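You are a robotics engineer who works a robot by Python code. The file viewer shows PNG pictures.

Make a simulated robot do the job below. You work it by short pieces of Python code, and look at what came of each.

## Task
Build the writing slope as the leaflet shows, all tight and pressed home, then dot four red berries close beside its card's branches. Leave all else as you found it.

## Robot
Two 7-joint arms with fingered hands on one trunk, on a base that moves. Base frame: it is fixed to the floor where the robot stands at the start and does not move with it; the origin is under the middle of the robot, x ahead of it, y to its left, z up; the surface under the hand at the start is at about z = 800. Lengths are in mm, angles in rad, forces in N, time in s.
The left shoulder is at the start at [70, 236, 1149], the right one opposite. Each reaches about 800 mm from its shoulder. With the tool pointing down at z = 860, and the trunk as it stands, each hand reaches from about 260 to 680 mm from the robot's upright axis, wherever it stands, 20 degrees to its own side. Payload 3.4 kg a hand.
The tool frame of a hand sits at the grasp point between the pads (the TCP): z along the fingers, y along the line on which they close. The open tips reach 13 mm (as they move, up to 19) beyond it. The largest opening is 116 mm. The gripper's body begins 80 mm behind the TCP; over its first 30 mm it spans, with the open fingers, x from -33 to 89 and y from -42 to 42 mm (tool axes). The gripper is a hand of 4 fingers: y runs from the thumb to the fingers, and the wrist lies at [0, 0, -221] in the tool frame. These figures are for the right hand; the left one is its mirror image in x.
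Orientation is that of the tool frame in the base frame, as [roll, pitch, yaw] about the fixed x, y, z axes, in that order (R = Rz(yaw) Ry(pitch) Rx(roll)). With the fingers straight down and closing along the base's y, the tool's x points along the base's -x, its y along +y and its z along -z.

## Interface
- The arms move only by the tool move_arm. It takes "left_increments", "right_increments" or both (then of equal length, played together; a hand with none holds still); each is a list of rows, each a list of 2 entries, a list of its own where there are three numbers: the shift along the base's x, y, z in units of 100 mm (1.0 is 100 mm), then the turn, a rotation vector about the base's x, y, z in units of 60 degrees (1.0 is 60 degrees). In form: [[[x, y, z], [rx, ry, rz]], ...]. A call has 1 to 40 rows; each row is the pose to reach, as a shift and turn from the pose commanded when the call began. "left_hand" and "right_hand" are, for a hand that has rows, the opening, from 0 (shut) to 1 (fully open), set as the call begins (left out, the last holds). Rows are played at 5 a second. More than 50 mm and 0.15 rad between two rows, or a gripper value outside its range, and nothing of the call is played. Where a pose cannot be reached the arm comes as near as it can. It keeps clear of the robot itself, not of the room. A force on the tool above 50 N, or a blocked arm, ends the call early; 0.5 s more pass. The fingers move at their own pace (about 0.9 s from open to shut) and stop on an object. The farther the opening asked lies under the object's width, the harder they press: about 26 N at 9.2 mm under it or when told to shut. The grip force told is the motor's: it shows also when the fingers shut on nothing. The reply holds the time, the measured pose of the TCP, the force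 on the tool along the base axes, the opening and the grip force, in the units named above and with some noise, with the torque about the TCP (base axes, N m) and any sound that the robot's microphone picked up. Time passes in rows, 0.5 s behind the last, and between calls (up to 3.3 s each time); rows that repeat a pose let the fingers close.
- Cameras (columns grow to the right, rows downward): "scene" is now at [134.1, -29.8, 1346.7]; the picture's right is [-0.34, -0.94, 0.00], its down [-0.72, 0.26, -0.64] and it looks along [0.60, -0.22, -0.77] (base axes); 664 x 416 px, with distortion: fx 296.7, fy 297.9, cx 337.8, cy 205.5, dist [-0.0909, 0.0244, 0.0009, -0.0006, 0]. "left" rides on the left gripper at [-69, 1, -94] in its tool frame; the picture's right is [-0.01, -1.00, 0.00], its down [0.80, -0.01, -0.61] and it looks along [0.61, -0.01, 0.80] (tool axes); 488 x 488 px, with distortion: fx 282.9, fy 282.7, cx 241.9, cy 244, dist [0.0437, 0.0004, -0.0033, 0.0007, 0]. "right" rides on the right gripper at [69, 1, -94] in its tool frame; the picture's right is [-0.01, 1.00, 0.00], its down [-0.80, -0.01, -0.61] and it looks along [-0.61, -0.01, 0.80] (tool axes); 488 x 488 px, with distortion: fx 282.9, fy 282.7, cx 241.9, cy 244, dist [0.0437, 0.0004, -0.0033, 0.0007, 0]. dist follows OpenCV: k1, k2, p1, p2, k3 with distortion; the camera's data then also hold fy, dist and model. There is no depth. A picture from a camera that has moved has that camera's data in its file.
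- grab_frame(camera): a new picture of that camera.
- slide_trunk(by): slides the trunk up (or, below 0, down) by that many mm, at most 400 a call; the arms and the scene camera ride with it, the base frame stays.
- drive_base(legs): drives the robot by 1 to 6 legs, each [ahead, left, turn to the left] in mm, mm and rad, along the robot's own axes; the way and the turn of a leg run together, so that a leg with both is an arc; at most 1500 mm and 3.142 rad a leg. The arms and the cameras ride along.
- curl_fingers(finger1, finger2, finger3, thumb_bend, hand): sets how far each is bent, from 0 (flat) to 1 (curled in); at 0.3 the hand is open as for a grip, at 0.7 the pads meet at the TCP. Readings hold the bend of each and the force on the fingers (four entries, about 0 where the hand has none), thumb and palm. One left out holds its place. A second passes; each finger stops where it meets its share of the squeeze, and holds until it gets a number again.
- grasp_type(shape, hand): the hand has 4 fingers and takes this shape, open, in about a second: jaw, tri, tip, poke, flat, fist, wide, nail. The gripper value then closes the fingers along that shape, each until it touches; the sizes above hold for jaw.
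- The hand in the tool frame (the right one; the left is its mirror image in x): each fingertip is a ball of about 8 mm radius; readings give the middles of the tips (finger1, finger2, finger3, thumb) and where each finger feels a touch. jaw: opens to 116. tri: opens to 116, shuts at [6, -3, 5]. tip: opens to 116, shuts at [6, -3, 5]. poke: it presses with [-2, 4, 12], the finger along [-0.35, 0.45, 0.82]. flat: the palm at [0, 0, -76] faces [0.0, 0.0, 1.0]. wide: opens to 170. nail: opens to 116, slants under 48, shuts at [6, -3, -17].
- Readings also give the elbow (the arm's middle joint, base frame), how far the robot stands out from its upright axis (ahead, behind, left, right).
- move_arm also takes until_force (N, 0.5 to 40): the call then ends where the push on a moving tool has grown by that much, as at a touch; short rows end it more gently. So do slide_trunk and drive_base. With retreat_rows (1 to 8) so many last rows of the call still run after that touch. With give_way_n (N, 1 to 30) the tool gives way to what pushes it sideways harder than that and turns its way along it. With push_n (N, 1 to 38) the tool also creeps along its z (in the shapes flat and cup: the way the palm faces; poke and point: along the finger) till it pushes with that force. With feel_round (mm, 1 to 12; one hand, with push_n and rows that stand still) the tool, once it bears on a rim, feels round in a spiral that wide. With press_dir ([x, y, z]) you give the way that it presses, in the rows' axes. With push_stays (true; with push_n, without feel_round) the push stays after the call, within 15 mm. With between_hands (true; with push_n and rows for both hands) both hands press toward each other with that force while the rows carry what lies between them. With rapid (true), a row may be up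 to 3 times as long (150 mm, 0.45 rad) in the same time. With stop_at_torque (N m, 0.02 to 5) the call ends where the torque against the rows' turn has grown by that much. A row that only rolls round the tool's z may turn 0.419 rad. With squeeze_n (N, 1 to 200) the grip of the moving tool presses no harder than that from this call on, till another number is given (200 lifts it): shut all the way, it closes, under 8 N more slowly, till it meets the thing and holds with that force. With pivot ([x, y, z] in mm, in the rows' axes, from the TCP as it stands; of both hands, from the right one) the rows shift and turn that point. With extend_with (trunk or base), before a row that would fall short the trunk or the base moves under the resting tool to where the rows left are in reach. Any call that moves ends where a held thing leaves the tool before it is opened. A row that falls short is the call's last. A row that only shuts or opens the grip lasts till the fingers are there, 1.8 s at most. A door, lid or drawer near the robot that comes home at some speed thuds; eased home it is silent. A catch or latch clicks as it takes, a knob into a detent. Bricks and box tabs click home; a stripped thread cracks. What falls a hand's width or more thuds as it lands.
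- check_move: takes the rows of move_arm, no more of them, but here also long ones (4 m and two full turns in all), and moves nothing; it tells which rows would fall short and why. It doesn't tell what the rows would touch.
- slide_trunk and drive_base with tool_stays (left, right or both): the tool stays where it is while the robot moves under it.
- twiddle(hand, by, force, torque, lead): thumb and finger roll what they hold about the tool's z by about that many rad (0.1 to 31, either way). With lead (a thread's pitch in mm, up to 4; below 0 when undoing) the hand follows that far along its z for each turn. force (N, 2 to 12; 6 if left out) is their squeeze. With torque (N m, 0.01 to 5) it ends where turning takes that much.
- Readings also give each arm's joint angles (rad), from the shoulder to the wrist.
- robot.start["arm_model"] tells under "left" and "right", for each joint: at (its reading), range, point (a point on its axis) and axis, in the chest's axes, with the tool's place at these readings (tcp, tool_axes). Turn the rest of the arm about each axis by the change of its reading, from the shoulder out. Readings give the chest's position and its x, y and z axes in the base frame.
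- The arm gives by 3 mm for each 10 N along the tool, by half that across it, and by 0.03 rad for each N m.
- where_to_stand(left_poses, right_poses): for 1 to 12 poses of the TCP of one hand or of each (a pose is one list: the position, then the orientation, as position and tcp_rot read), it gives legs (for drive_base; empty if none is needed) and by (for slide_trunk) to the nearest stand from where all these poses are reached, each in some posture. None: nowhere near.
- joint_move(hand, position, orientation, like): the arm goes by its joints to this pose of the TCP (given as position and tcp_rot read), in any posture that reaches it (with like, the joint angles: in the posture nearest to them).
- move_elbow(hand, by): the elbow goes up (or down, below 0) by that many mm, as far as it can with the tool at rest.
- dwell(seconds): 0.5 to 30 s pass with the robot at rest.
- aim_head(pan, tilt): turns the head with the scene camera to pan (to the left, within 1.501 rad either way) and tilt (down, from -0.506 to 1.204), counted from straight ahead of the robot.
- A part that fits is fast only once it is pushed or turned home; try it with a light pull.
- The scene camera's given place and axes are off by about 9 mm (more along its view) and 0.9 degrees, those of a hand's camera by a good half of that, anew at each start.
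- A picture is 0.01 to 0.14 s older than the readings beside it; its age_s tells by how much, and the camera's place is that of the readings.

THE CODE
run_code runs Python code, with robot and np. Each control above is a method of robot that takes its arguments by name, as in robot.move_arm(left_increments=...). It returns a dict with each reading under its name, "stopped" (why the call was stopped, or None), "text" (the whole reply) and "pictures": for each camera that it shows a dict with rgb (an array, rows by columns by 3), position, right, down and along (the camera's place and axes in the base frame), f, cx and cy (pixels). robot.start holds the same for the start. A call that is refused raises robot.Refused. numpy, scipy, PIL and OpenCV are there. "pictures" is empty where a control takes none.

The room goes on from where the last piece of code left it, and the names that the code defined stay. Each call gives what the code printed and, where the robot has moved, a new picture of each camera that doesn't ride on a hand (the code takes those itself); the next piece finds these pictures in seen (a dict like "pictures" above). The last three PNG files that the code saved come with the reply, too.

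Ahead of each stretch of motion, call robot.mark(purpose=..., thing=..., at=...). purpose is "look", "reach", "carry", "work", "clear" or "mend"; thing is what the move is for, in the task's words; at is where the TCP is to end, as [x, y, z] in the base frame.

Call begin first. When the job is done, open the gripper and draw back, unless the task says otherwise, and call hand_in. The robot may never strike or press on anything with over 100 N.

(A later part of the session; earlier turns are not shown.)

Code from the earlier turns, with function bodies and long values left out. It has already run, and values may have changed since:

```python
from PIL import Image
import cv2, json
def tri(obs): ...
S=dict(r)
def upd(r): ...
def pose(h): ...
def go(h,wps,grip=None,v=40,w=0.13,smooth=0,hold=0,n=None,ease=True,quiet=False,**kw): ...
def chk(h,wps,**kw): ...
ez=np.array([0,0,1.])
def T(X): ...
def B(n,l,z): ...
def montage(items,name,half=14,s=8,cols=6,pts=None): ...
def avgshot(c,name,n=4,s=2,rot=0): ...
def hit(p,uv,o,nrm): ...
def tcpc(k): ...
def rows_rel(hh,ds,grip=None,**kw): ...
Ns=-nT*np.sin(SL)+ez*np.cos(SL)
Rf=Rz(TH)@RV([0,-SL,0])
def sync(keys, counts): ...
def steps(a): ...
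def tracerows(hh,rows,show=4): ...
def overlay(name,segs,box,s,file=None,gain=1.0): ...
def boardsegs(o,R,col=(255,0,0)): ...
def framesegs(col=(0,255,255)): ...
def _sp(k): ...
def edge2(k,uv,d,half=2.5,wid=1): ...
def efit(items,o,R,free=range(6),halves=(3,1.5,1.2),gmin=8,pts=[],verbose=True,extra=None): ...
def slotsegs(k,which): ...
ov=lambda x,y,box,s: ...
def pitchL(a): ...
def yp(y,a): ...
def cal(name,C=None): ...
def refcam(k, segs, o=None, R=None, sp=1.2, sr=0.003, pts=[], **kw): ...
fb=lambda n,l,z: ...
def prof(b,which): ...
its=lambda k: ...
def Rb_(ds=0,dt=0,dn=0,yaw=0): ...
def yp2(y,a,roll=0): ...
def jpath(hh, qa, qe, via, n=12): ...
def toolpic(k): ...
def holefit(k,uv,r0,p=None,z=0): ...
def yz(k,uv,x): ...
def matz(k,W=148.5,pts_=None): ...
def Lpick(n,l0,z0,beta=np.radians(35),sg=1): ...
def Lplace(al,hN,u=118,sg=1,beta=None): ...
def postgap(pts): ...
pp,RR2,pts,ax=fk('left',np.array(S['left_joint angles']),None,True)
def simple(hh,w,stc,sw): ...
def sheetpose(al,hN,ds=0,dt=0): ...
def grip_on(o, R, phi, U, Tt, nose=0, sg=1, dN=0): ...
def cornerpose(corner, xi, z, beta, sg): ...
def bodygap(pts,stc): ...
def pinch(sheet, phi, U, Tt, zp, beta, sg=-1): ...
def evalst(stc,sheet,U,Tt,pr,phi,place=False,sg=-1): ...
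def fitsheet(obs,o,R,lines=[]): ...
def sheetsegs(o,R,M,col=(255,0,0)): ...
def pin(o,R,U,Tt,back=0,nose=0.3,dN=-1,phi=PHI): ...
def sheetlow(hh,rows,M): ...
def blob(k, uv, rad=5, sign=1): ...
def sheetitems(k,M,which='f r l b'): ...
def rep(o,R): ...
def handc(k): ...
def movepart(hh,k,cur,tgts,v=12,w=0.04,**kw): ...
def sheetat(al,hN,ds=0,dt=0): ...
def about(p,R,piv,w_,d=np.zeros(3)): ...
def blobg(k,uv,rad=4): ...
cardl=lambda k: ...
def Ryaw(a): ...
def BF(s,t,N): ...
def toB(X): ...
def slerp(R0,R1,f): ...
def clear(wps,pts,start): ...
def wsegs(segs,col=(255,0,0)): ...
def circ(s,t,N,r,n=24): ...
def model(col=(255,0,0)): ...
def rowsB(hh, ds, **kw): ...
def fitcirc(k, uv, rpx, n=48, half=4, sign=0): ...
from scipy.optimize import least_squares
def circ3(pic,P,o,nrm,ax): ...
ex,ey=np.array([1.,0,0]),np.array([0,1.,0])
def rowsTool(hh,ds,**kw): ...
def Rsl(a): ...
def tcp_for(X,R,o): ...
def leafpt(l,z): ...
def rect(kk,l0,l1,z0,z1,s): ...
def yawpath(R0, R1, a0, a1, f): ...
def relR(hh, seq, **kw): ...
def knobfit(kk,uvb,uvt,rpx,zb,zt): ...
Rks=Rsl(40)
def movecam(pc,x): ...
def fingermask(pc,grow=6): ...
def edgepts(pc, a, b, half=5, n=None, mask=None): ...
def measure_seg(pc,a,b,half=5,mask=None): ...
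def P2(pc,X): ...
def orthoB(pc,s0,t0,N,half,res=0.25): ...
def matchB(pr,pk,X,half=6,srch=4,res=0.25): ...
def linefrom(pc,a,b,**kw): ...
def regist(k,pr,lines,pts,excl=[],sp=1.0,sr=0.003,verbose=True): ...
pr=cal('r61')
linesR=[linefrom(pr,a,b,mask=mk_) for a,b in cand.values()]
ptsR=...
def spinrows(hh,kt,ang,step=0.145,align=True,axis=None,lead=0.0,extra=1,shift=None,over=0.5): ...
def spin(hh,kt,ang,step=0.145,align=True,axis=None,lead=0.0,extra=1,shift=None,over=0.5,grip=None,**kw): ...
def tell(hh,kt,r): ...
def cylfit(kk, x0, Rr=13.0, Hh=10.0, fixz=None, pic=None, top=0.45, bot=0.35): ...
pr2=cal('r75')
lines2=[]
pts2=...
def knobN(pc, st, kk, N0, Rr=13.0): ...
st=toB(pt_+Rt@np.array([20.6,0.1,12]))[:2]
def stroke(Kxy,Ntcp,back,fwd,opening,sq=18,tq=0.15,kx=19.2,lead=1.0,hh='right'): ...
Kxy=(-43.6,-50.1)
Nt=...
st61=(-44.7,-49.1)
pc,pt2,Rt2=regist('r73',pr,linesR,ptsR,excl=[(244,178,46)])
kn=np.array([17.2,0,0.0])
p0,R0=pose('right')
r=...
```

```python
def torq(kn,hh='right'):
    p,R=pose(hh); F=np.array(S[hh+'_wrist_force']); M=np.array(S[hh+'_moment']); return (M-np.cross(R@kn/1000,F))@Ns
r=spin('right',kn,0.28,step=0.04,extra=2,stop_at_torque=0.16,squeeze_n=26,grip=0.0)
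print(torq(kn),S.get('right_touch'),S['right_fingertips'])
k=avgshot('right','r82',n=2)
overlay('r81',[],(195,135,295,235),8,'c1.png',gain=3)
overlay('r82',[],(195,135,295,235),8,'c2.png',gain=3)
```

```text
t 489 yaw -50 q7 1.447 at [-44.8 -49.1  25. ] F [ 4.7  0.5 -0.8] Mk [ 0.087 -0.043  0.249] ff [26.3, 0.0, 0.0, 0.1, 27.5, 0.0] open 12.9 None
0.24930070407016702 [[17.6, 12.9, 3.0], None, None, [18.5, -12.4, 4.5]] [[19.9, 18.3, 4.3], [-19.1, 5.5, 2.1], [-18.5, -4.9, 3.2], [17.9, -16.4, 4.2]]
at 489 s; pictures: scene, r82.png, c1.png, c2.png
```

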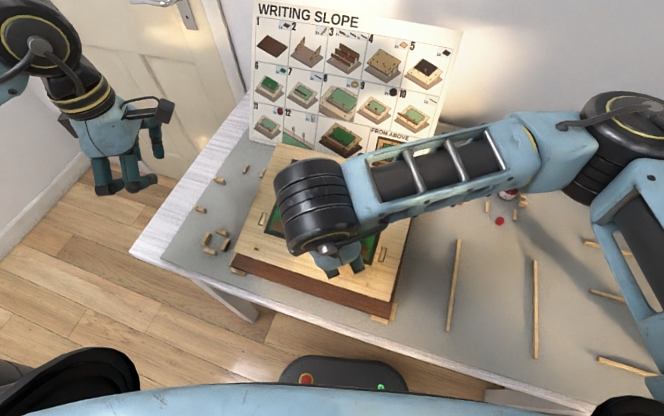

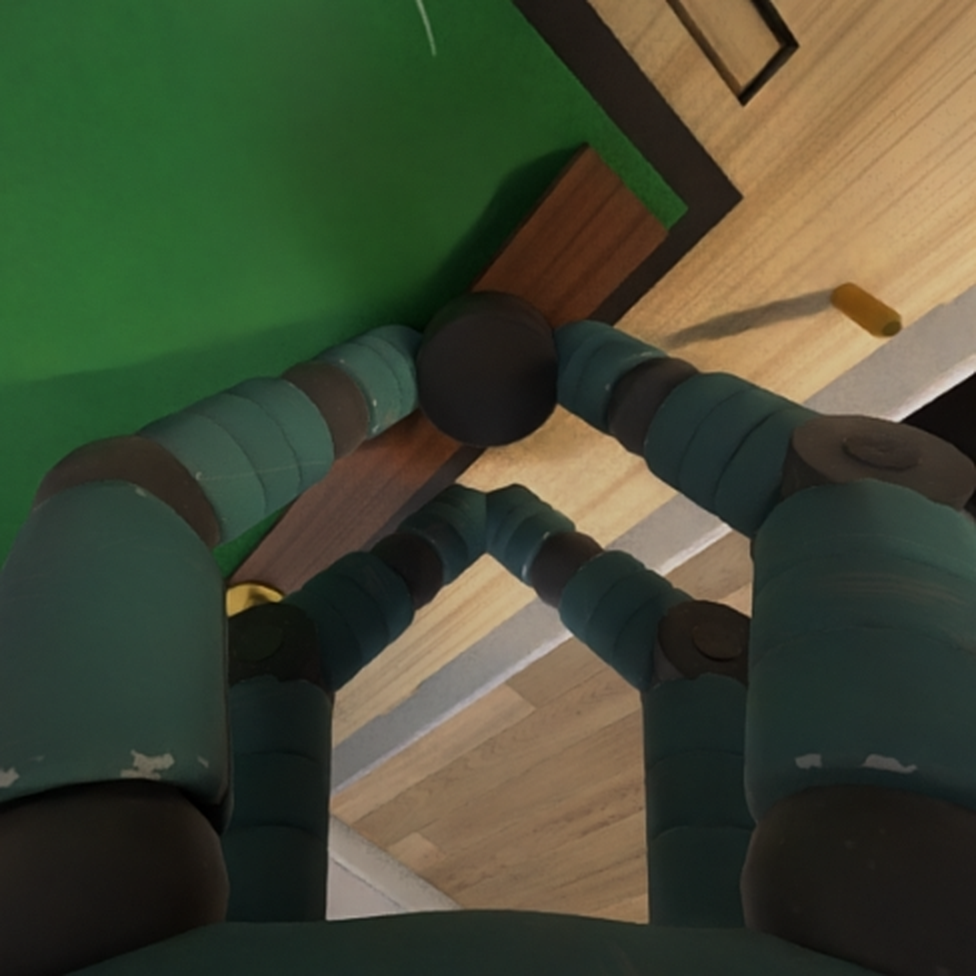

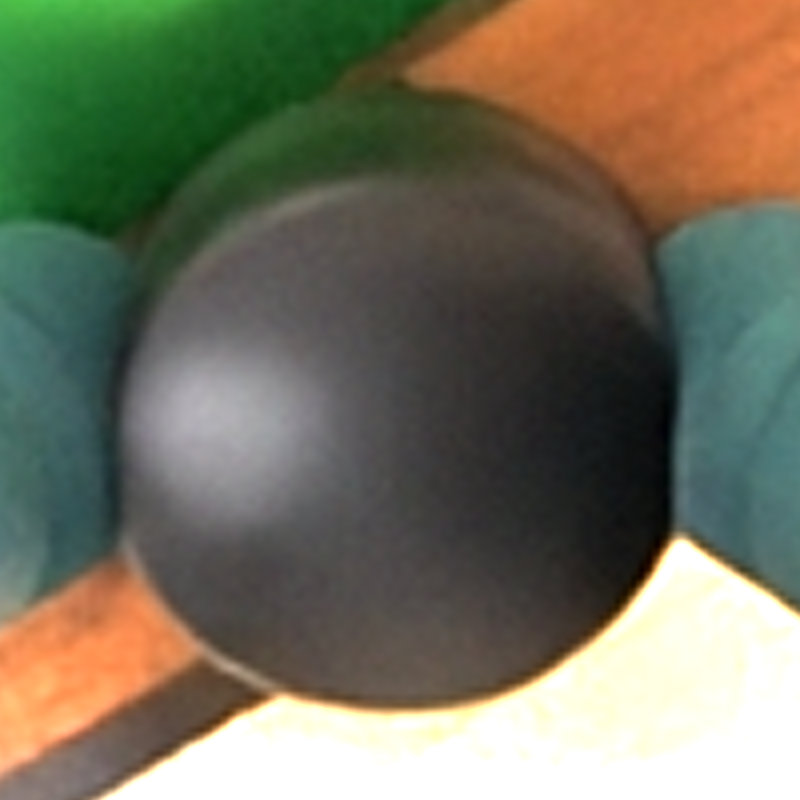

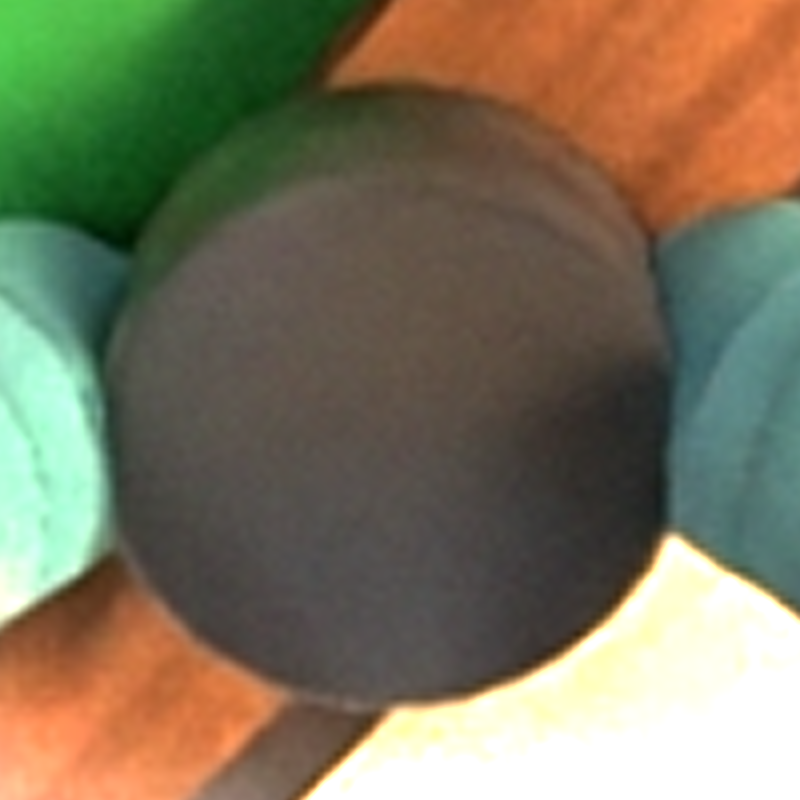

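```python
import matplotlib
matplotlib.use('Agg')
import matplotlib.pyplot as plt
fig,ax=plt.subplots(figsize=(12,6))
for kk,z in (('r71',-2.2),('r80',-2.3),('r81',-2.3),('r82',-2.3)):
    tp=toolpic(kk); x0=np.array([20.7 if kk=='r71' else 17.2,0.3,z])
    ut=P2(tp,x0)[0]; P=fitcirc(kk,ut,35,n=360,half=4); P=P[P[:,1]>ut[1]+8]
    c,e=circ3(tp,P,np.array([0,0,z]),ez,(ex,ey))
    Y=np.array([hit(tp,u,np.array([0,0,z]),ez) for u in P]); a=np.degrees(np.arctan2(Y[:,1]-c[1],-(Y[:,0]-c[0]))); rr=np.hypot(Y[:,0]-c[0],Y[:,1]-c[1])-c[2]
    ax.plot(a,rr+{'r71':0,'r80':0.5,'r81':1,'r82':1.5}[kk],'.',label=kk)
ax.set_ylim(-0.4,2); ax.legend(); ax.grid(); fig.savefig('c1.png')
```

```text
Traceback (most recent call last):
  File "code230", line 1, in <module>
    import matplotlib
ModuleNotFoundError: No module named 'matplotlib'
at 489 s; pictures: none, as the robot has not moved
```

```python
im=np.full((700,1300,3),255,'uint8')
for j,(kk,z) in enumerate((('r71',-2.2),('r80',-2.3),('r81',-2.3),('r82',-2.3))):
    tp=toolpic(kk); x0=np.array([20.7 if kk=='r71' else 17.2,0.3,z])
    ut=P2(tp,x0)[0]; P=fitcirc(kk,ut,35,n=360,half=4); P=P[P[:,1]>ut[1]+8]
    c,e=circ3(tp,P,np.array([0,0,z]),ez,(ex,ey))
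    Y=np.array([hit(tp,u,np.array([0,0,z]),ez) for u in P]); a=np.degrees(np.arctan2(Y[:,1]-c[1],-(Y[:,0]-c[0]))); rr=np.hypot(Y[:,0]-c[0],Y[:,1]-c[1])-c[2]
    for a_,r_ in zip(a,rr): cv2.circle(im,(int(650+a_*8),int(100+j*160-r_*350)),2,(200,0,0),-1)
    cv2.putText(im,kk,(10,100+j*160),0,0.8,(0,0,0),2)
for a_ in range(-75,76,15): cv2.line(im,(650+a_*8,0),(650+a_*8,700),(180,180,180),1)
Image.fromarray(im).save('c1.png')
```

```text
at 489 s; pictures: c1.png
```

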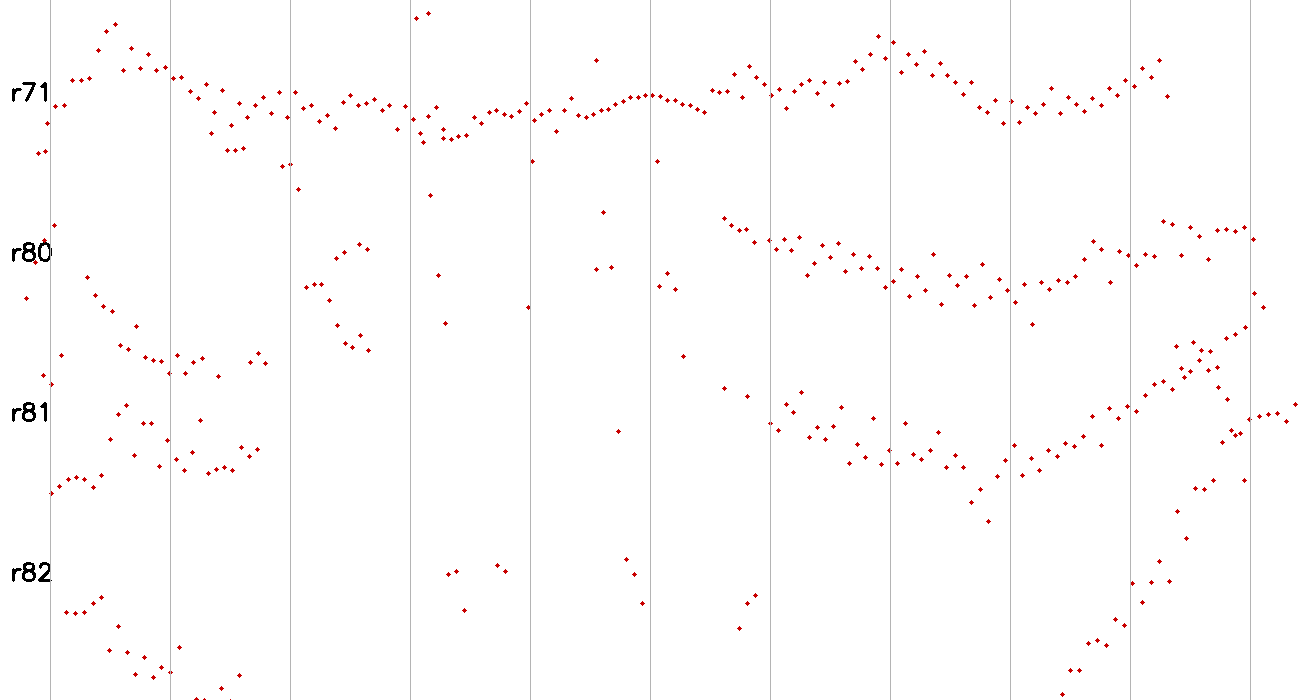

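```python
p0,R0=pose('right')
r=spin('right',kn,0.55,step=0.06,extra=2,shift=-1.0*R0[:,0],over=0.15,stop_at_torque=0.16)
print(torq(kn),S.get('right_touch'),S['right_fingertips'])
```

```text
t 492 yaw -74 q7 1.847 at [-44.1 -49.6  26. ] F [ 1.6 -0.7 -0.5] Mk [ 0.043 -0.045  0.325] ff [27.0, 0.0, 0.0, 0.0, 27.3, 0.0] open 13.1 stopped in row 10 (right hand): the torque grew by the amount asked; the commanded pose is now the measured one
0.3251883528423007 [[18.4, 13.6, 2.5], None, None, [19.1, -13.7, 4.1]] [[18.7, 16.8, 4.2], [-19.1, 5.5, 2.1], [-18.5, -4.9, 3.2], [17.3, -17.8, 3.9]]
at 492 s; pictures: scene
```

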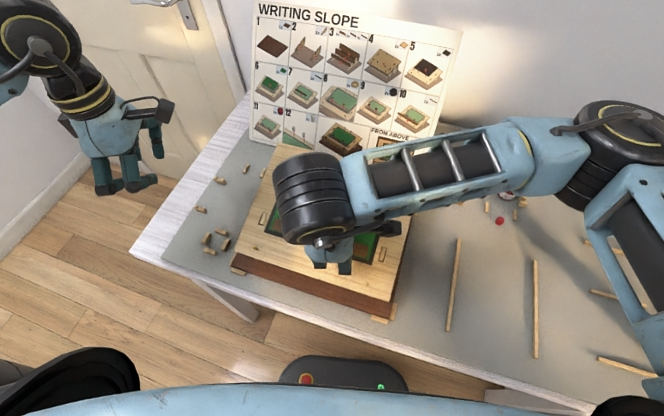

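```python
r=robot.grab_frame(camera='right'); print([k_ for k_ in r.keys()])
r=upd(robot.dwell(seconds=0.5)); print(S['time'],torq(kn),S['right_moment'],S['right_mean force'],S['right_finger forces'])
```

```text
['stopped', 'text', 'taken', 'pictures']
492.3 0.31289338032599173 [-0.02, -0.05, 0.34] [1.63, 0.04, 0.11] [27.5, 0.0, 0.0, 0.0, 27.3, 0.0]
at 492 s; pictures: scene
```

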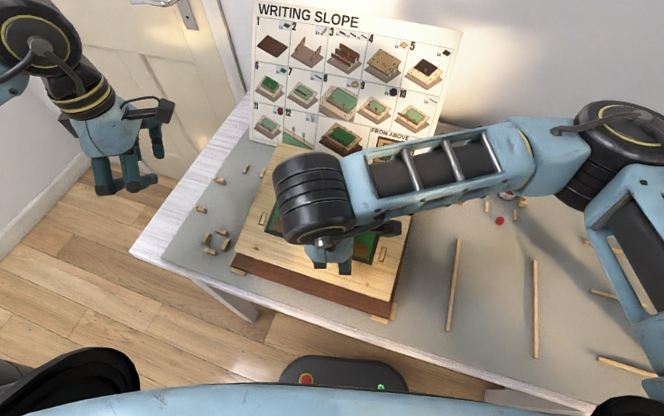

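```python
robot.mark(purpose="clear",thing="knob",at=[float(v) for v in pose('right')[0]+Ns*35])
r=rowsB('right',[(0,0,0),(0,0,1),(0,0,10),(0,0,30)],grip=0.29)
k=avgshot('right','r83',n=2)
K1=B(706.3,84.7,819); Rk1=Ryaw(-90)
pk=K1+19*Rk1[:,0]; pk[2]=845
robot.mark(purpose="reach",thing="knob",at=[float(pk[0]),float(pk[1]),823.0])
p0,R0=pose('right')
wps=[(B(470,130,955),slerp(R0,Rk1,0.4)),(B(620,55,925),slerp(R0,Rk1,0.9)),(B(700,62,872),Rk1),(pk,Rk1)]
c=chk('right',wps)
if 'every row' in c['text']:
    r=go('right',wps,v=45,smooth=1,hold=1)
    k=avgshot('right','r84',n=4)
```

```text
right p [325.5, 330.7, 929.5] rot [-2.883, -0.071, -1.093] F [-0.3, -0.2, 0.1] M [-0.04, -0.01, 0.02] open 33.4 grip 0.0 
   ff [0.0, 0.0, 0.0, 0.0, 0.0, 0.0] q [1.546, 0.131, -1.567, 2.065, -1.817, 1.731, 1.881] elb [472.1, 86.6, 1138.0]
  > right joints allow a turn about the tool's z of: [1.222, -4.887]
   T [391.3 249.4 929.5] F(T) [-0.3 -0.1  0.1] M(T) [-0.04 -0.    0.02]
12 rows: every row is in reach
right fingertips at the last pose, as now bent (base frame): [[652.0, 199.0, 840.0], [644.0, 236.0, 839.0], [692.0, 247.0, 839.0], [701.0, 210.0, 839.0]]
right p [672.3, 222.8, 843.3] rot [3.141, 0.001, -1.345] F [-1.1, 0.4, 0.0] M [-0.02, -0.01, -0.03] open 33.4 grip 0.0 
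   ff [0.1, 0.0, 0.1, 0.0, 0.0, 0.0] q [1.374, 0.534, -1.492, 1.103, -1.714, 1.471, 0.796] elb [487.9, -19.6, 1100.1]
  > right joints allow a turn about the tool's z of: [2.269, -3.665]
at 498 s; pictures: scene, r83.png, r84.png
```

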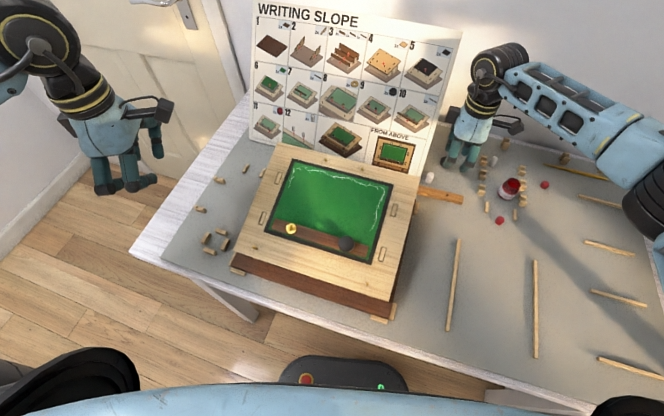

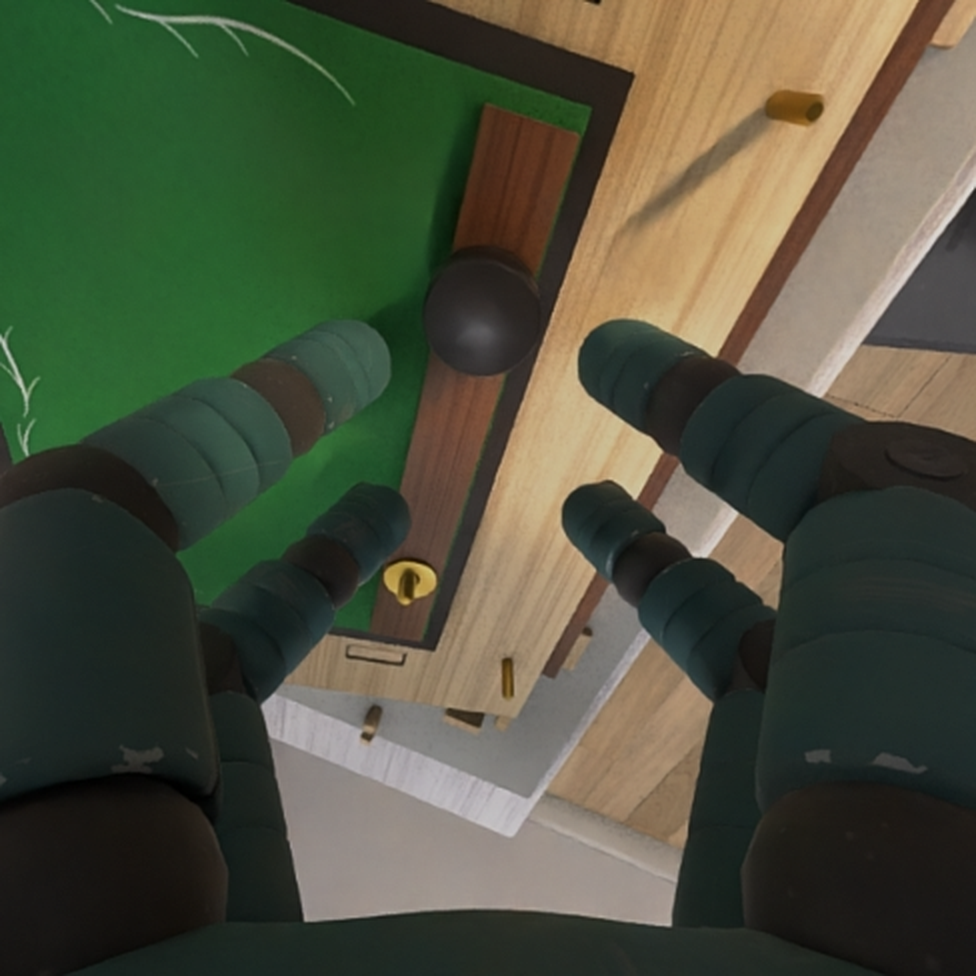

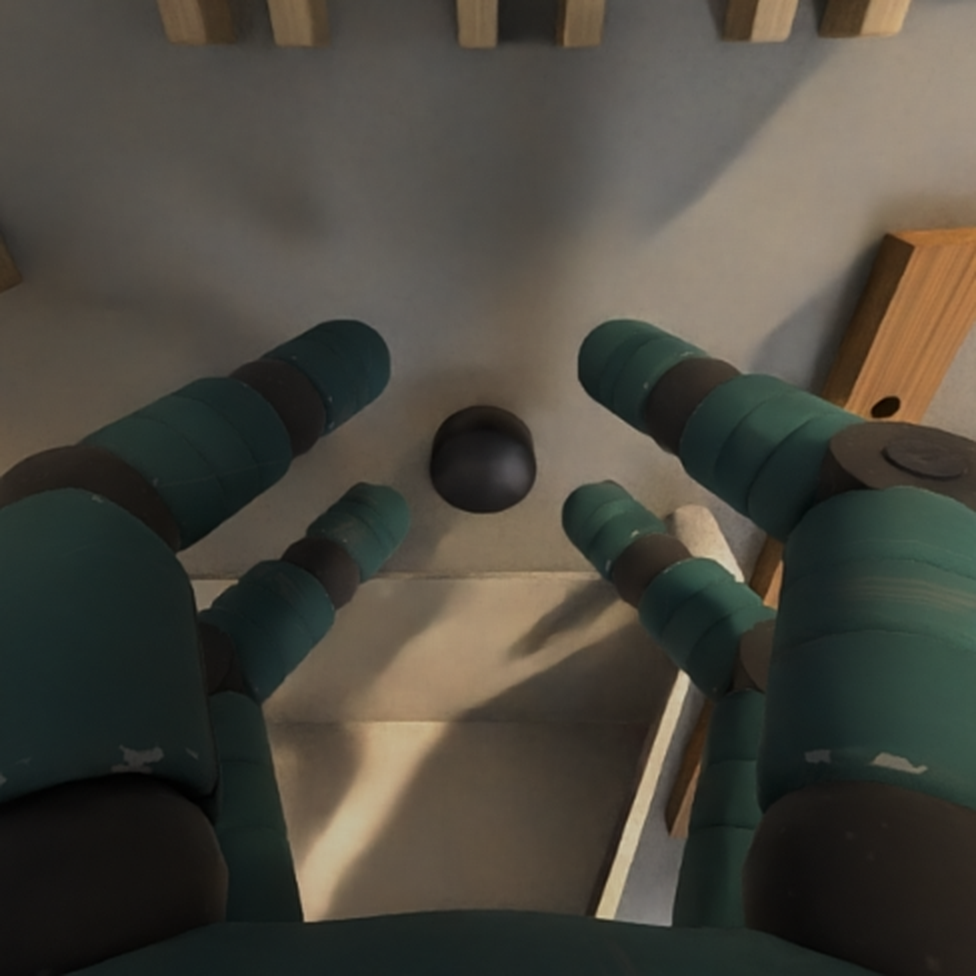

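```python
pt_,Rt=tcpc('r84'); print(T(pt_),T(pose('right')[0]))
zr=pose('right')[0][2]-824.8
def cylfit2(kk,x0,Rr=13.0,Hh=10.0,fixz=None,n=72,half0=5):
    tp=toolpic(kk); x=np.array(x0,float)
    A=np.linspace(0,2*np.pi,n,endpoint=False); im=tp['rgb'].astype('float32') if 'rgb' in tp else cal(kk)['rgb'].astype('float32')
    for half in (half0,2.5):
        obs=[]
        for a in A:
            c_=np.cos(a)
            if c_>0.45: dz=Hh
            elif c_<-0.3: dz=0
            else: continue
            X=x+np.array([Rr*c_,Rr*np.sin(a),dz]); u=P2(tp,X)[0]; d=P2(tp,X+np.array([c_,np.sin(a),0]))[0]-u; d/=np.linalg.norm(d)
            ts=np.arange(-half,half+.01,0.25); P=u+ts[:,None]*d
            v=cv2.remap(im,P[:,0].astype('float32')[None],P[:,1].astype('float32')[None],cv2.INTER_CUBIC)[0]
            g=np.linalg.norm(np.gradient(v,axis=0),axis=1); j=g.argmax()
            if 2<j<len(g)-3 and g[j]>0.8: obs.append((u+d*(ts[j-3:j+4]*g[j-3:j+4]).sum()/g[j-3:j+4].sum(),dz))
        def f(y):
            z=y[2] if fixz is None else fixz
            Y=np.array([hit(tp,u,np.array([0,0,z+dz]),ez) for u,dz in obs])
            return np.r_[np.hypot(Y[:,0]-y[0],Y[:,1]-y[1])-Rr,(y[2]-(x0[2] if fixz is None else fixz))*0.05]
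        s_=least_squares(f,x,loss='soft_l1',f_scale=0.08); x=s_.x
    return x.round(2),round(float(np.median(abs(s_.fun))),3),len(obs)
print(zr,cylfit2('r84',(-19,0,zr),fixz=zr),cylfit2('r84',(-19,0,zr)))
print('check r71',cylfit2('r71',(20.7,0.3,-2.1),fixz=-2.1),cylfit2('r71',(20.7,0.3,-2.1)))
```

```text
[705.511  66.603 842.912] [705.129  66.485 843.3  ]
18.5 (array([-16.29,  -0.56,  18.5 ]), 0.161, 54) (array([-17.21,  -0.56,  19.79]), 0.058, 54)
check r71 (array([20.75,  0.4 , -2.1 ]), 0.059, 52) (array([20.61,  0.4 , -1.75]), 0.033, 52)
at 498 s; pictures: none, as the robot has not moved
```

```python
r=rowsTool('right',[(1.5,-0.4,7),(2,-0.55,14),(2,-0.55,19.3),(2,-0.55,19.3)])
k=avgshot('right','r85',n=3)
c=cylfit2('r85',(-19,0,0.3)); print(c)
if abs(c[0][0]+18.9)<1.3 and abs(c[0][1])<1.3:
    r=rows_rel('right',[(0,0,0)]*5,grip=0.0,squeeze_n=14)
    k=avgshot('right','r86',n=2); print(cylfit2('r86',(-19,0,0.3)))
```

```text
right p [673.1, 221.9, 823.5] rot [3.141, 0.001, -1.343] F [-1.0, 0.3, -0.8] M [0.01, -0.01, 0.0] open 33.4 grip 0.0 
   ff [0.1, 0.0, 0.1, 0.0, 0.0, 0.0] q [1.342, 0.524, -1.501, 1.075, -1.726, 1.436, 0.782] elb [490.0, -20.2, 1091.8]
  > right joints allow a turn about the tool's z of: [2.269, -3.665]
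   T [705.7  65.4 823.5] F(T) [-0.9  0.5 -0.8] M(T) [ 0.01 -0.01  0.  ]
(array([-18.28,   0.04,  -0.48]), 0.075, 52)
right p [673.1, 222.0, 823.5] rot [3.141, 0.001, -1.345] F [-0.5, -0.2, -1.2] M [0.03, -0.01, 0.02] open 3.4 grip 13.9 
   ff [0.0, 12.6, 12.7, 0.0, 0.0, 0.0] q [1.342, 0.524, -1.501, 1.075, -1.726, 1.435, 0.782] elb [490.0, -20.2, 1091.8]
  > left_mean force: [0.17, -0.11, 0.13]
  > right_mean force: [0.03, 0.08, -0.23]
  > right_touch: [-, [-19.4, 12.4, 3.5], [-17.5, -13.6, 4.5], -]
  > right joints allow a turn about the tool's z of: [2.269, -3.665]
   T [705.7  65.5 823.5] F(T) [-0.5 -0.1 -1.2] M(T) [ 0.03 -0.02  0.02]
(array([-18.68,  -0.4 ,  -1.93]), 0.062, 54)
at 501 s; pictures: scene, r85.png, r86.png
```

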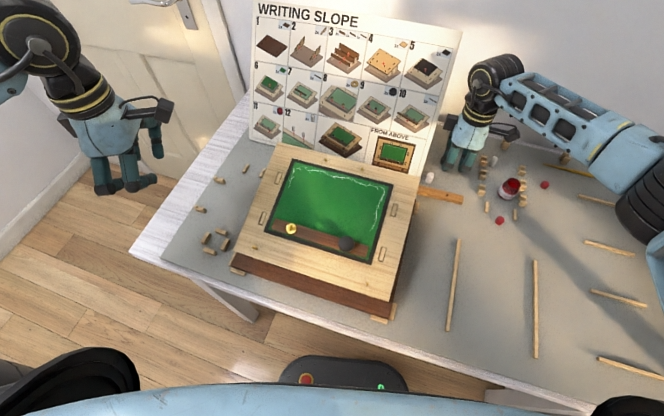

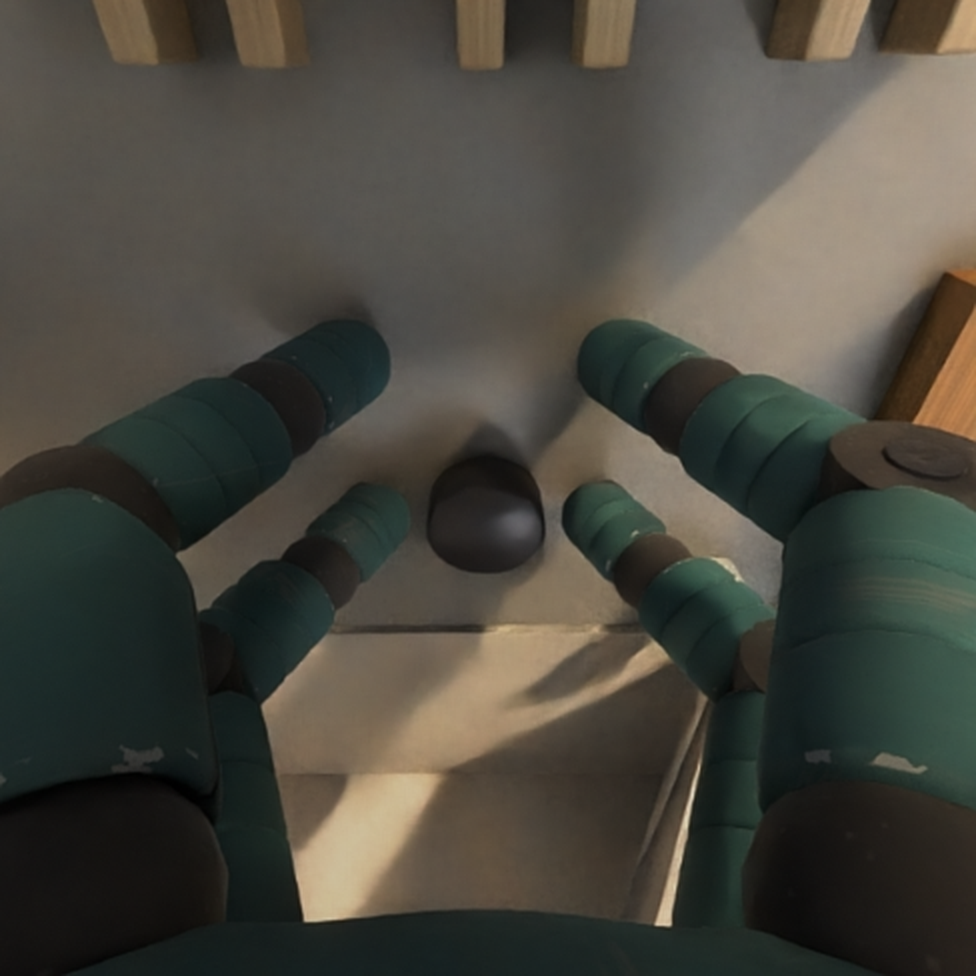

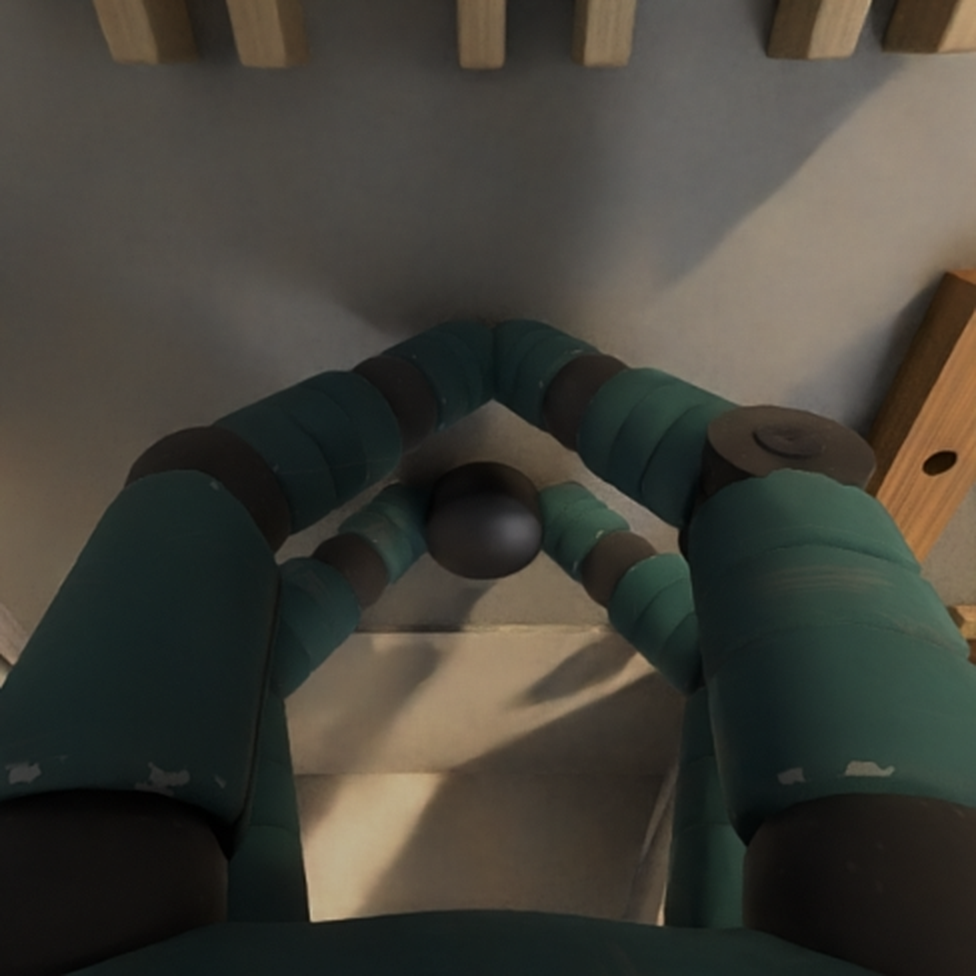

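```python
kb=np.array([-18.7,-0.4,13.5])
robot.mark(purpose="carry",thing="knob",at=[float(v) for v in tcp_for(BF(-44,50,16),Rks,kb)])
p0,R0=pose('right')
pt=tcp_for(BF(-43.3,50.8,36),Rks,kb)
wps=[(p0+np.array([0,0,30]),R0),(B(620,55,925),yawpath(R0,Rks,-90,40,0.2)),(B(490,170,970),yawpath(R0,Rks,-90,40,0.65)),(tcp_for(BF(-40,20,52),Rks,kb),yawpath(R0,Rks,-90,40,0.95)),(pt,Rks)]
c=chk('right',wps)
if 'every row' in c['text']:
    r=go('right',wps,v=42,w=0.14,smooth=1,hold=1)
    k=avgshot('right','r87',n=4)
    print(cylfit2('r87',(-18.7,-0.4,-1.9)))
```

```text
20 rows: every row is in reach
right fingertips at the last pose, as now bent (base frame): [[340.0, 440.0, 930.0], [327.0, 403.0, 925.0], [300.0, 425.0, 919.0], [332.0, 446.0, 929.0]]
right p [322.0, 427.0, 931.3] rot [2.966, -0.198, 0.942] F [-0.4, -0.1, -0.3] M [-0.02, 0.02, 0.0] open 3.3 grip 14.0 
   ff [0.0, 12.7, 12.7, 0.0, 0.1, 0.0] q [1.656, -0.155, -1.632, 1.614, -1.731, 1.602, -0.274] elb [425.7, 152.6, 1167.2]
  > right_touch: [-, [-19.2, 11.9, 4.2], [-18.2, -13.3, 3.9], -]
  > right joints allow a turn about the tool's z of: [3.491, -2.618]
(array([-18.66,  -0.4 ,  -2.19]), 0.061, 54)
at 506 s; pictures: scene, r87.png
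```

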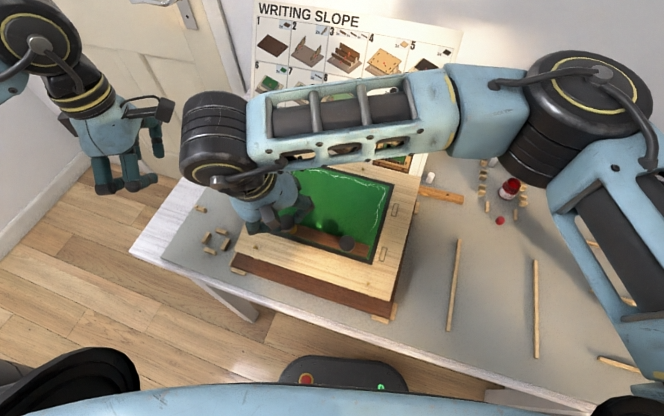

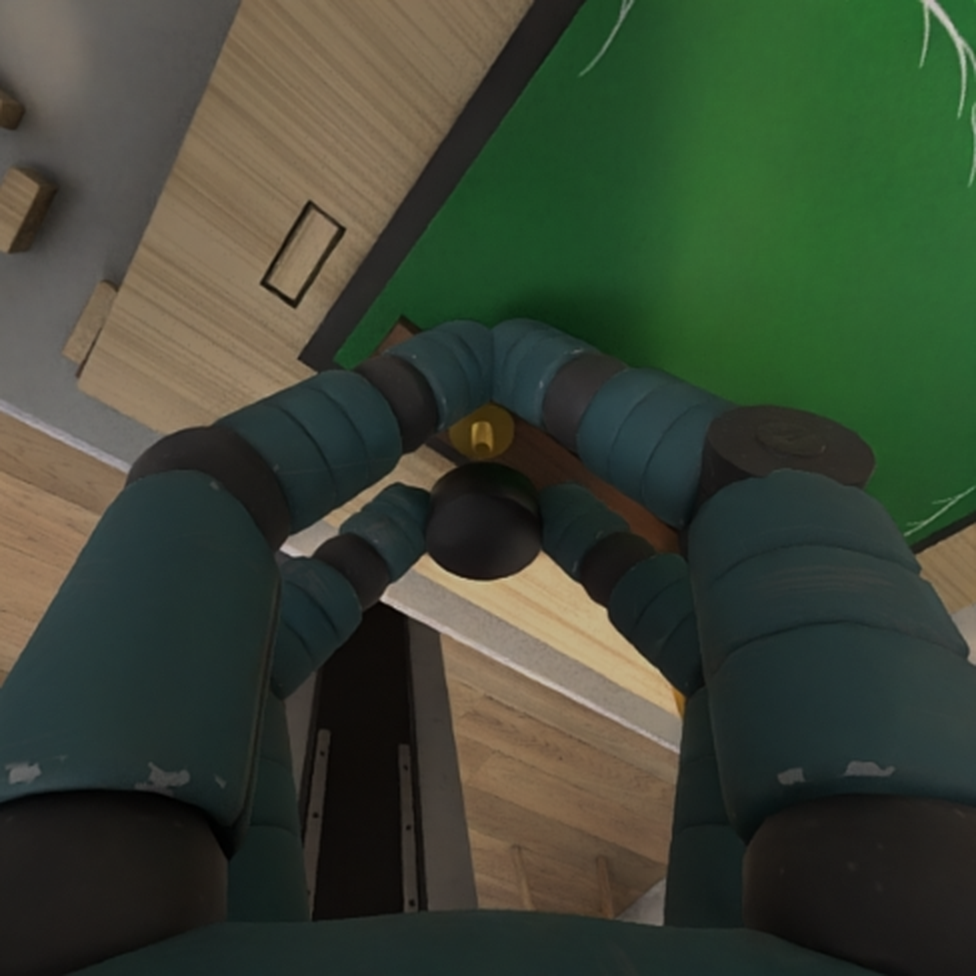

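```python
montage([('r87',(241.3,222.5),'a'),('r67',(218.8,134.3),'b'),('r67',(63,144),'c'),('r83',(203,299),'d')],'c1.png',half=20,s=8,cols=4)
pr3=cal('r67'); m3=fingermask(pr3)
cand3=[((-62.5,62,2),(-62.5,94,2)),((-110.5,70,0),(-110.5,115,0)),((-58,100,2),(-25,100,2)),((-53,93,3),(-20,93,3)),((-62.5,-10,2),(-62.5,35,2)),((-34,-10,3),(-34,35,3))]
lines3=[]
for a,b in cand3:
    try: print(np.round(measure_seg(pr3,a,b,mask=m3,half=6),2)); lines3.append(linefrom(pr3,a,b,mask=m3,half=6))
    except Exception as e: print('no',a)
pts3=[tuple(toB(hit(pr3,uv,BF(0,0,N),Ns))) for uv,N in [((107,82),2),((128,83),3),((165,50),9),((101,44),0),((79,27),0),((478,202),3)]]
pc,pt2,Rt2=regist('r87',pr3,lines3,pts3,excl=[(241,260,35)])
```

```text
[  1.    78.07 -63.08   0.    10.     0.04]
[   1.     92.5  -110.59    0.01   14.      0.02]
[  0.   -44.62  99.5   -0.01   9.     0.02]
[  0.   -39.9   92.18  -0.01   8.     0.02]
[  1.    12.41 -63.28   0.    15.     0.02]
[  1.    14.05 -35.9    0.    14.     0.03]
r87 lines [11, 11] pts 3 rms 0.08 moved [ 0.6 -0.4 -0.5] [-0.001 -0.001  0.001]
at 506 s; pictures: c1.png
```

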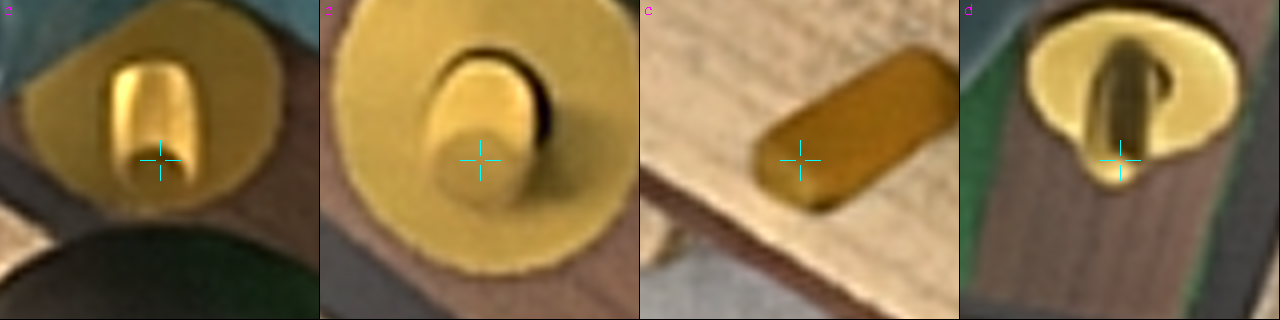

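```python
X,e=tri([(pc,(241.0,224.0)),(pr3,(218.7,135.1))]); print(toB(X),e)
for N in (20,21,22): print(toB(hit(pc,(241.0,224.0),BF(0,0,N),Ns)),toB(hit(pr3,(218.7,135.1),BF(0,0,N),Ns)))
kb=np.array([-18.7,-0.4,13.4]); print('knob',toB(pt2+Rt2@kb),(Rf.T@Rt2[:,2]))
p,R=pose('right'); print(toB(p+R@kb))
```

```text
[-44.111  50.187  19.613] [0.3, 0.3]
[-44.143  50.494  20.   ] [-43.779  50.083  20.   ]
[-43.632  50.921  21.   ] [-43.494  50.212  21.   ]
[-43.121  51.349  22.   ] [-43.209  50.34   22.   ]
knob [-44.075  50.341  39.017] [ 0.001 -0.006 -1.   ]
[-44.297  48.997  39.425]
at 506 s; pictures: none, as the robot has not moved
```

```python
d=(0.2,0.1)
r=rowsB('right',[(d[0],d[1],-8),(d[0],d[1],-14),(d[0],d[1],-17),(d[0],d[1],-19),(d[0],d[1],-21),(d[0],d[1],-23),(d[0],d[1],-25),(d[0],d[1],-27),(d[0],d[1],-29)],until_force=3)
tell('right',kb,r)
k=avgshot('right','r88',n=3)
pc,pt2,Rt2=regist('r88',pr3,lines3,pts3,excl=[(241,260,35)])
c=cylfit2('r88',(-18.7,-0.4,-2)); print(c,toB(pt2+Rt2@(c[0]+np.array([0,0,15.4]))))
```

```text
STOPPED: stopped in row 9 (right hand): the force on the tool changed by as much as was asked; the commanded pose now lies on the row's line, as far along as the tool got
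right p [329.4, 429.0, 908.3] rot [2.968, -0.2, 0.942] F [-0.3, -0.8, -0.1] M [-0.05, -0.01, 0.03] open 3.4 grip 14.4 
   ff [0.0, 13.6, 13.9, 0.0, 0.0, 0.0] q [1.623, -0.152, -1.677, 1.599, -1.766, 1.559, -0.279] elb [427.0, 154.5, 1157.0]
  > right_touch: [-, [-19.2, 11.7, 3.7], [-17.3, -13.1, 4.7], -]
  > right joints allow a turn about the tool's z of: [3.491, -2.618]
  > stopped in row 9 (right hand): the force on the tool changed by as much as was asked; the commanded pose now lies on the row's line, as far along as the tool got
   T [417.2 344.3 908.3] F(T) [-0.5 -0.7 -0.1] M(T) [-0.05  0.    0.03]
t 508 yaw 40 q7 -0.279 at [-42.9  49.3  15.2] F [-0.5 -0.7  0. ] Mk [-0.032 -0.005  0.037] ff [0.0, 13.6, 13.9, 0.0, 0.0, 0.0] open 3.4 stopped in row 9 (right hand): the force on the tool changed by as much as was asked; the commanded pose now lies on the row's line, as far along as the tool got
r88 lines [8, 6] pts 2 rms 0.09 moved [-0.2  0.3 -0.6] [-0.    -0.     0.001]
(array([-19.03,  -0.43,  -2.09]), 0.051, 52) [-44.012  50.739  14.657]
at 508 s; pictures: scene, r88.png
```

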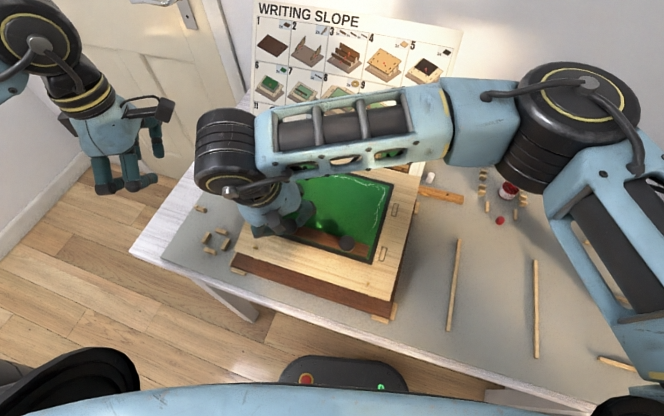

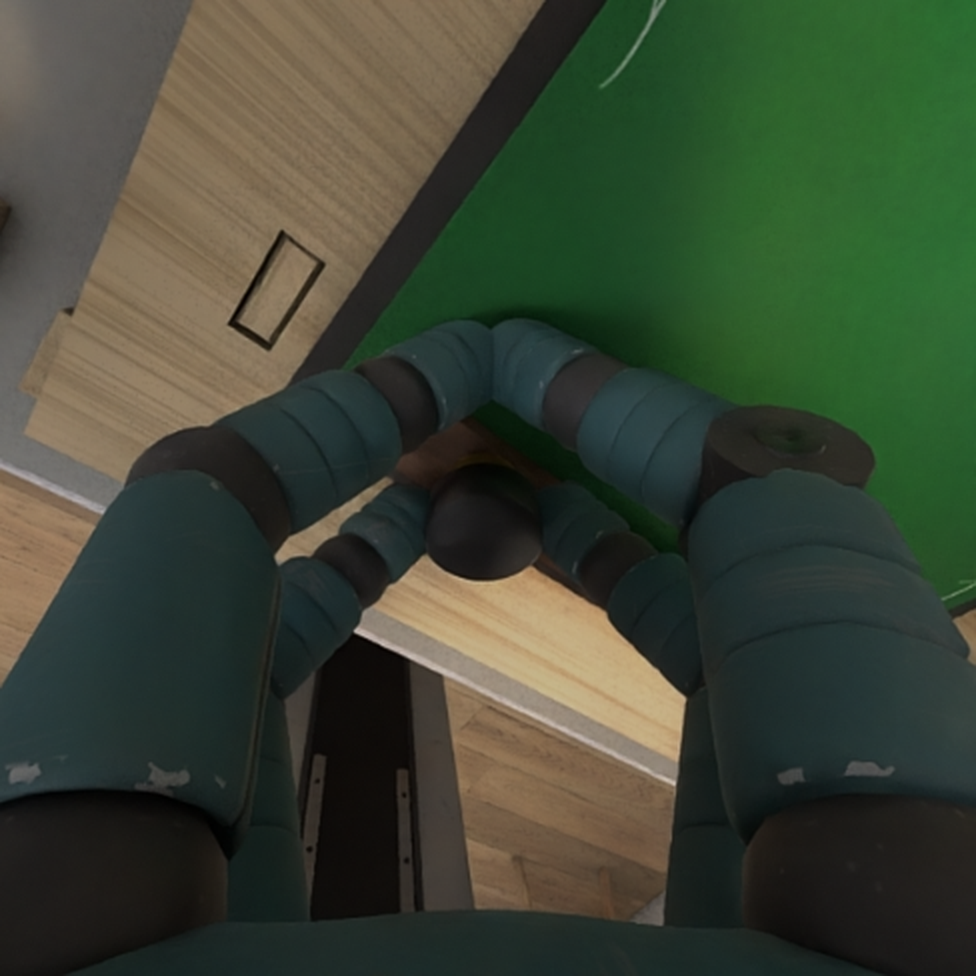

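```python
robot.mark(purpose="work",thing="knob",at=[float(v) for v in tcp_for(BF(-44,50,12),Rks,kb)])
r=spin('right',np.array([-19.0,-0.4,0]),2.95,push_n=2.5,stop_at_torque=0.2,extra=0)
PN=[89]
def shot(n=2):
    nm='r%d'%PN[0]; PN[0]+=1; avgshot('right',nm,n=n); return nm
def stroke2(Kxy,Ntcp,back,fwd,opening,kx,fit,sq=16,tq=0.15,lead=1.0,hh='right',zr=-1.0):
    kn=np.array([kx,-0.1,0.0]); p0,R0=pose(hh)
    r=spin(hh,kn,-back,shift=BF(Kxy[0],Kxy[1],Ntcp)-(p0+R0@kn),grip=opening,extra=1)
    if r['stopped']: return r,kn
    nm=shot(); c,e,n_=fit(nm,(kx,-0.1,zr)); print('   ',nm,'fit',c,e,n_)
    dl=np.array([c[0]-kx,c[1]+0.1,0]); 
    if e>0.15 or np.linalg.norm(dl)>2.5: dl=np.zeros(3)
    d=[float(v) for v in pose(hh)[1]@dl/100]
    r=upd(robot.move_arm(**{hh+'_increments':[[d,[0,0,0]]]*3,hh+'_hand':0.0},squeeze_n=sq))
    print('    touch',S.get(hh+'_touch'),S[hh+'_wrist_force'])
    r=spin(hh,kn,fwd,lead=lead,stop_at_torque=tq,extra=0)
    return r,kn
KxyL=(-43.2,49.6); Nt=29.6
r,kn=stroke2(KxyL,Nt,5.4,5.4,0.29,-18.8,cylfit2); Nt-=0.86
nm=shot(3); print(nm,cylfit2(nm,(-18.8,0,-1)))
```

```text
t 513 yaw -129 q7 2.717 at [-42.6  50.3  27.5] F [1.6 0.9 3.3] Mk [ 0.024 -0.026  0.025] ff [0.0, 13.3, 14.5, 0.0, 0.0, 0.1] open 3.4 None
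t 521 yaw -179 q7 -2.599 at [-44.6  49.7  30.1] F [ 0.2 -0.5 -0.6] Mk [-0.017 -0.03  -0.038] ff [0.0, 0.0, 0.0, 0.1, 0.1, 0.1] open 34.0 None
    r89 fit [-20.1    0.82  -1.47] 0.17 49
    touch [None, [-20.5, 13.5, 2.9], [-18.3, -11.9, 3.8], None] [0.3, -1.3, -2.9]
t 532 yaw -129 q7 2.714 at [-42.7  49.4  26.7] F [-0.1 -1.5  0.4] Mk [-0.015 -0.012  0.039] ff [0.1, 14.1, 14.9, 0.1, 0.1, 0.0] open 4.0 None
r90 (array([-14.65,   0.41,  -7.91]), 0.231, 45)
at 532 s; pictures: scene, r89.png, r90.png
```

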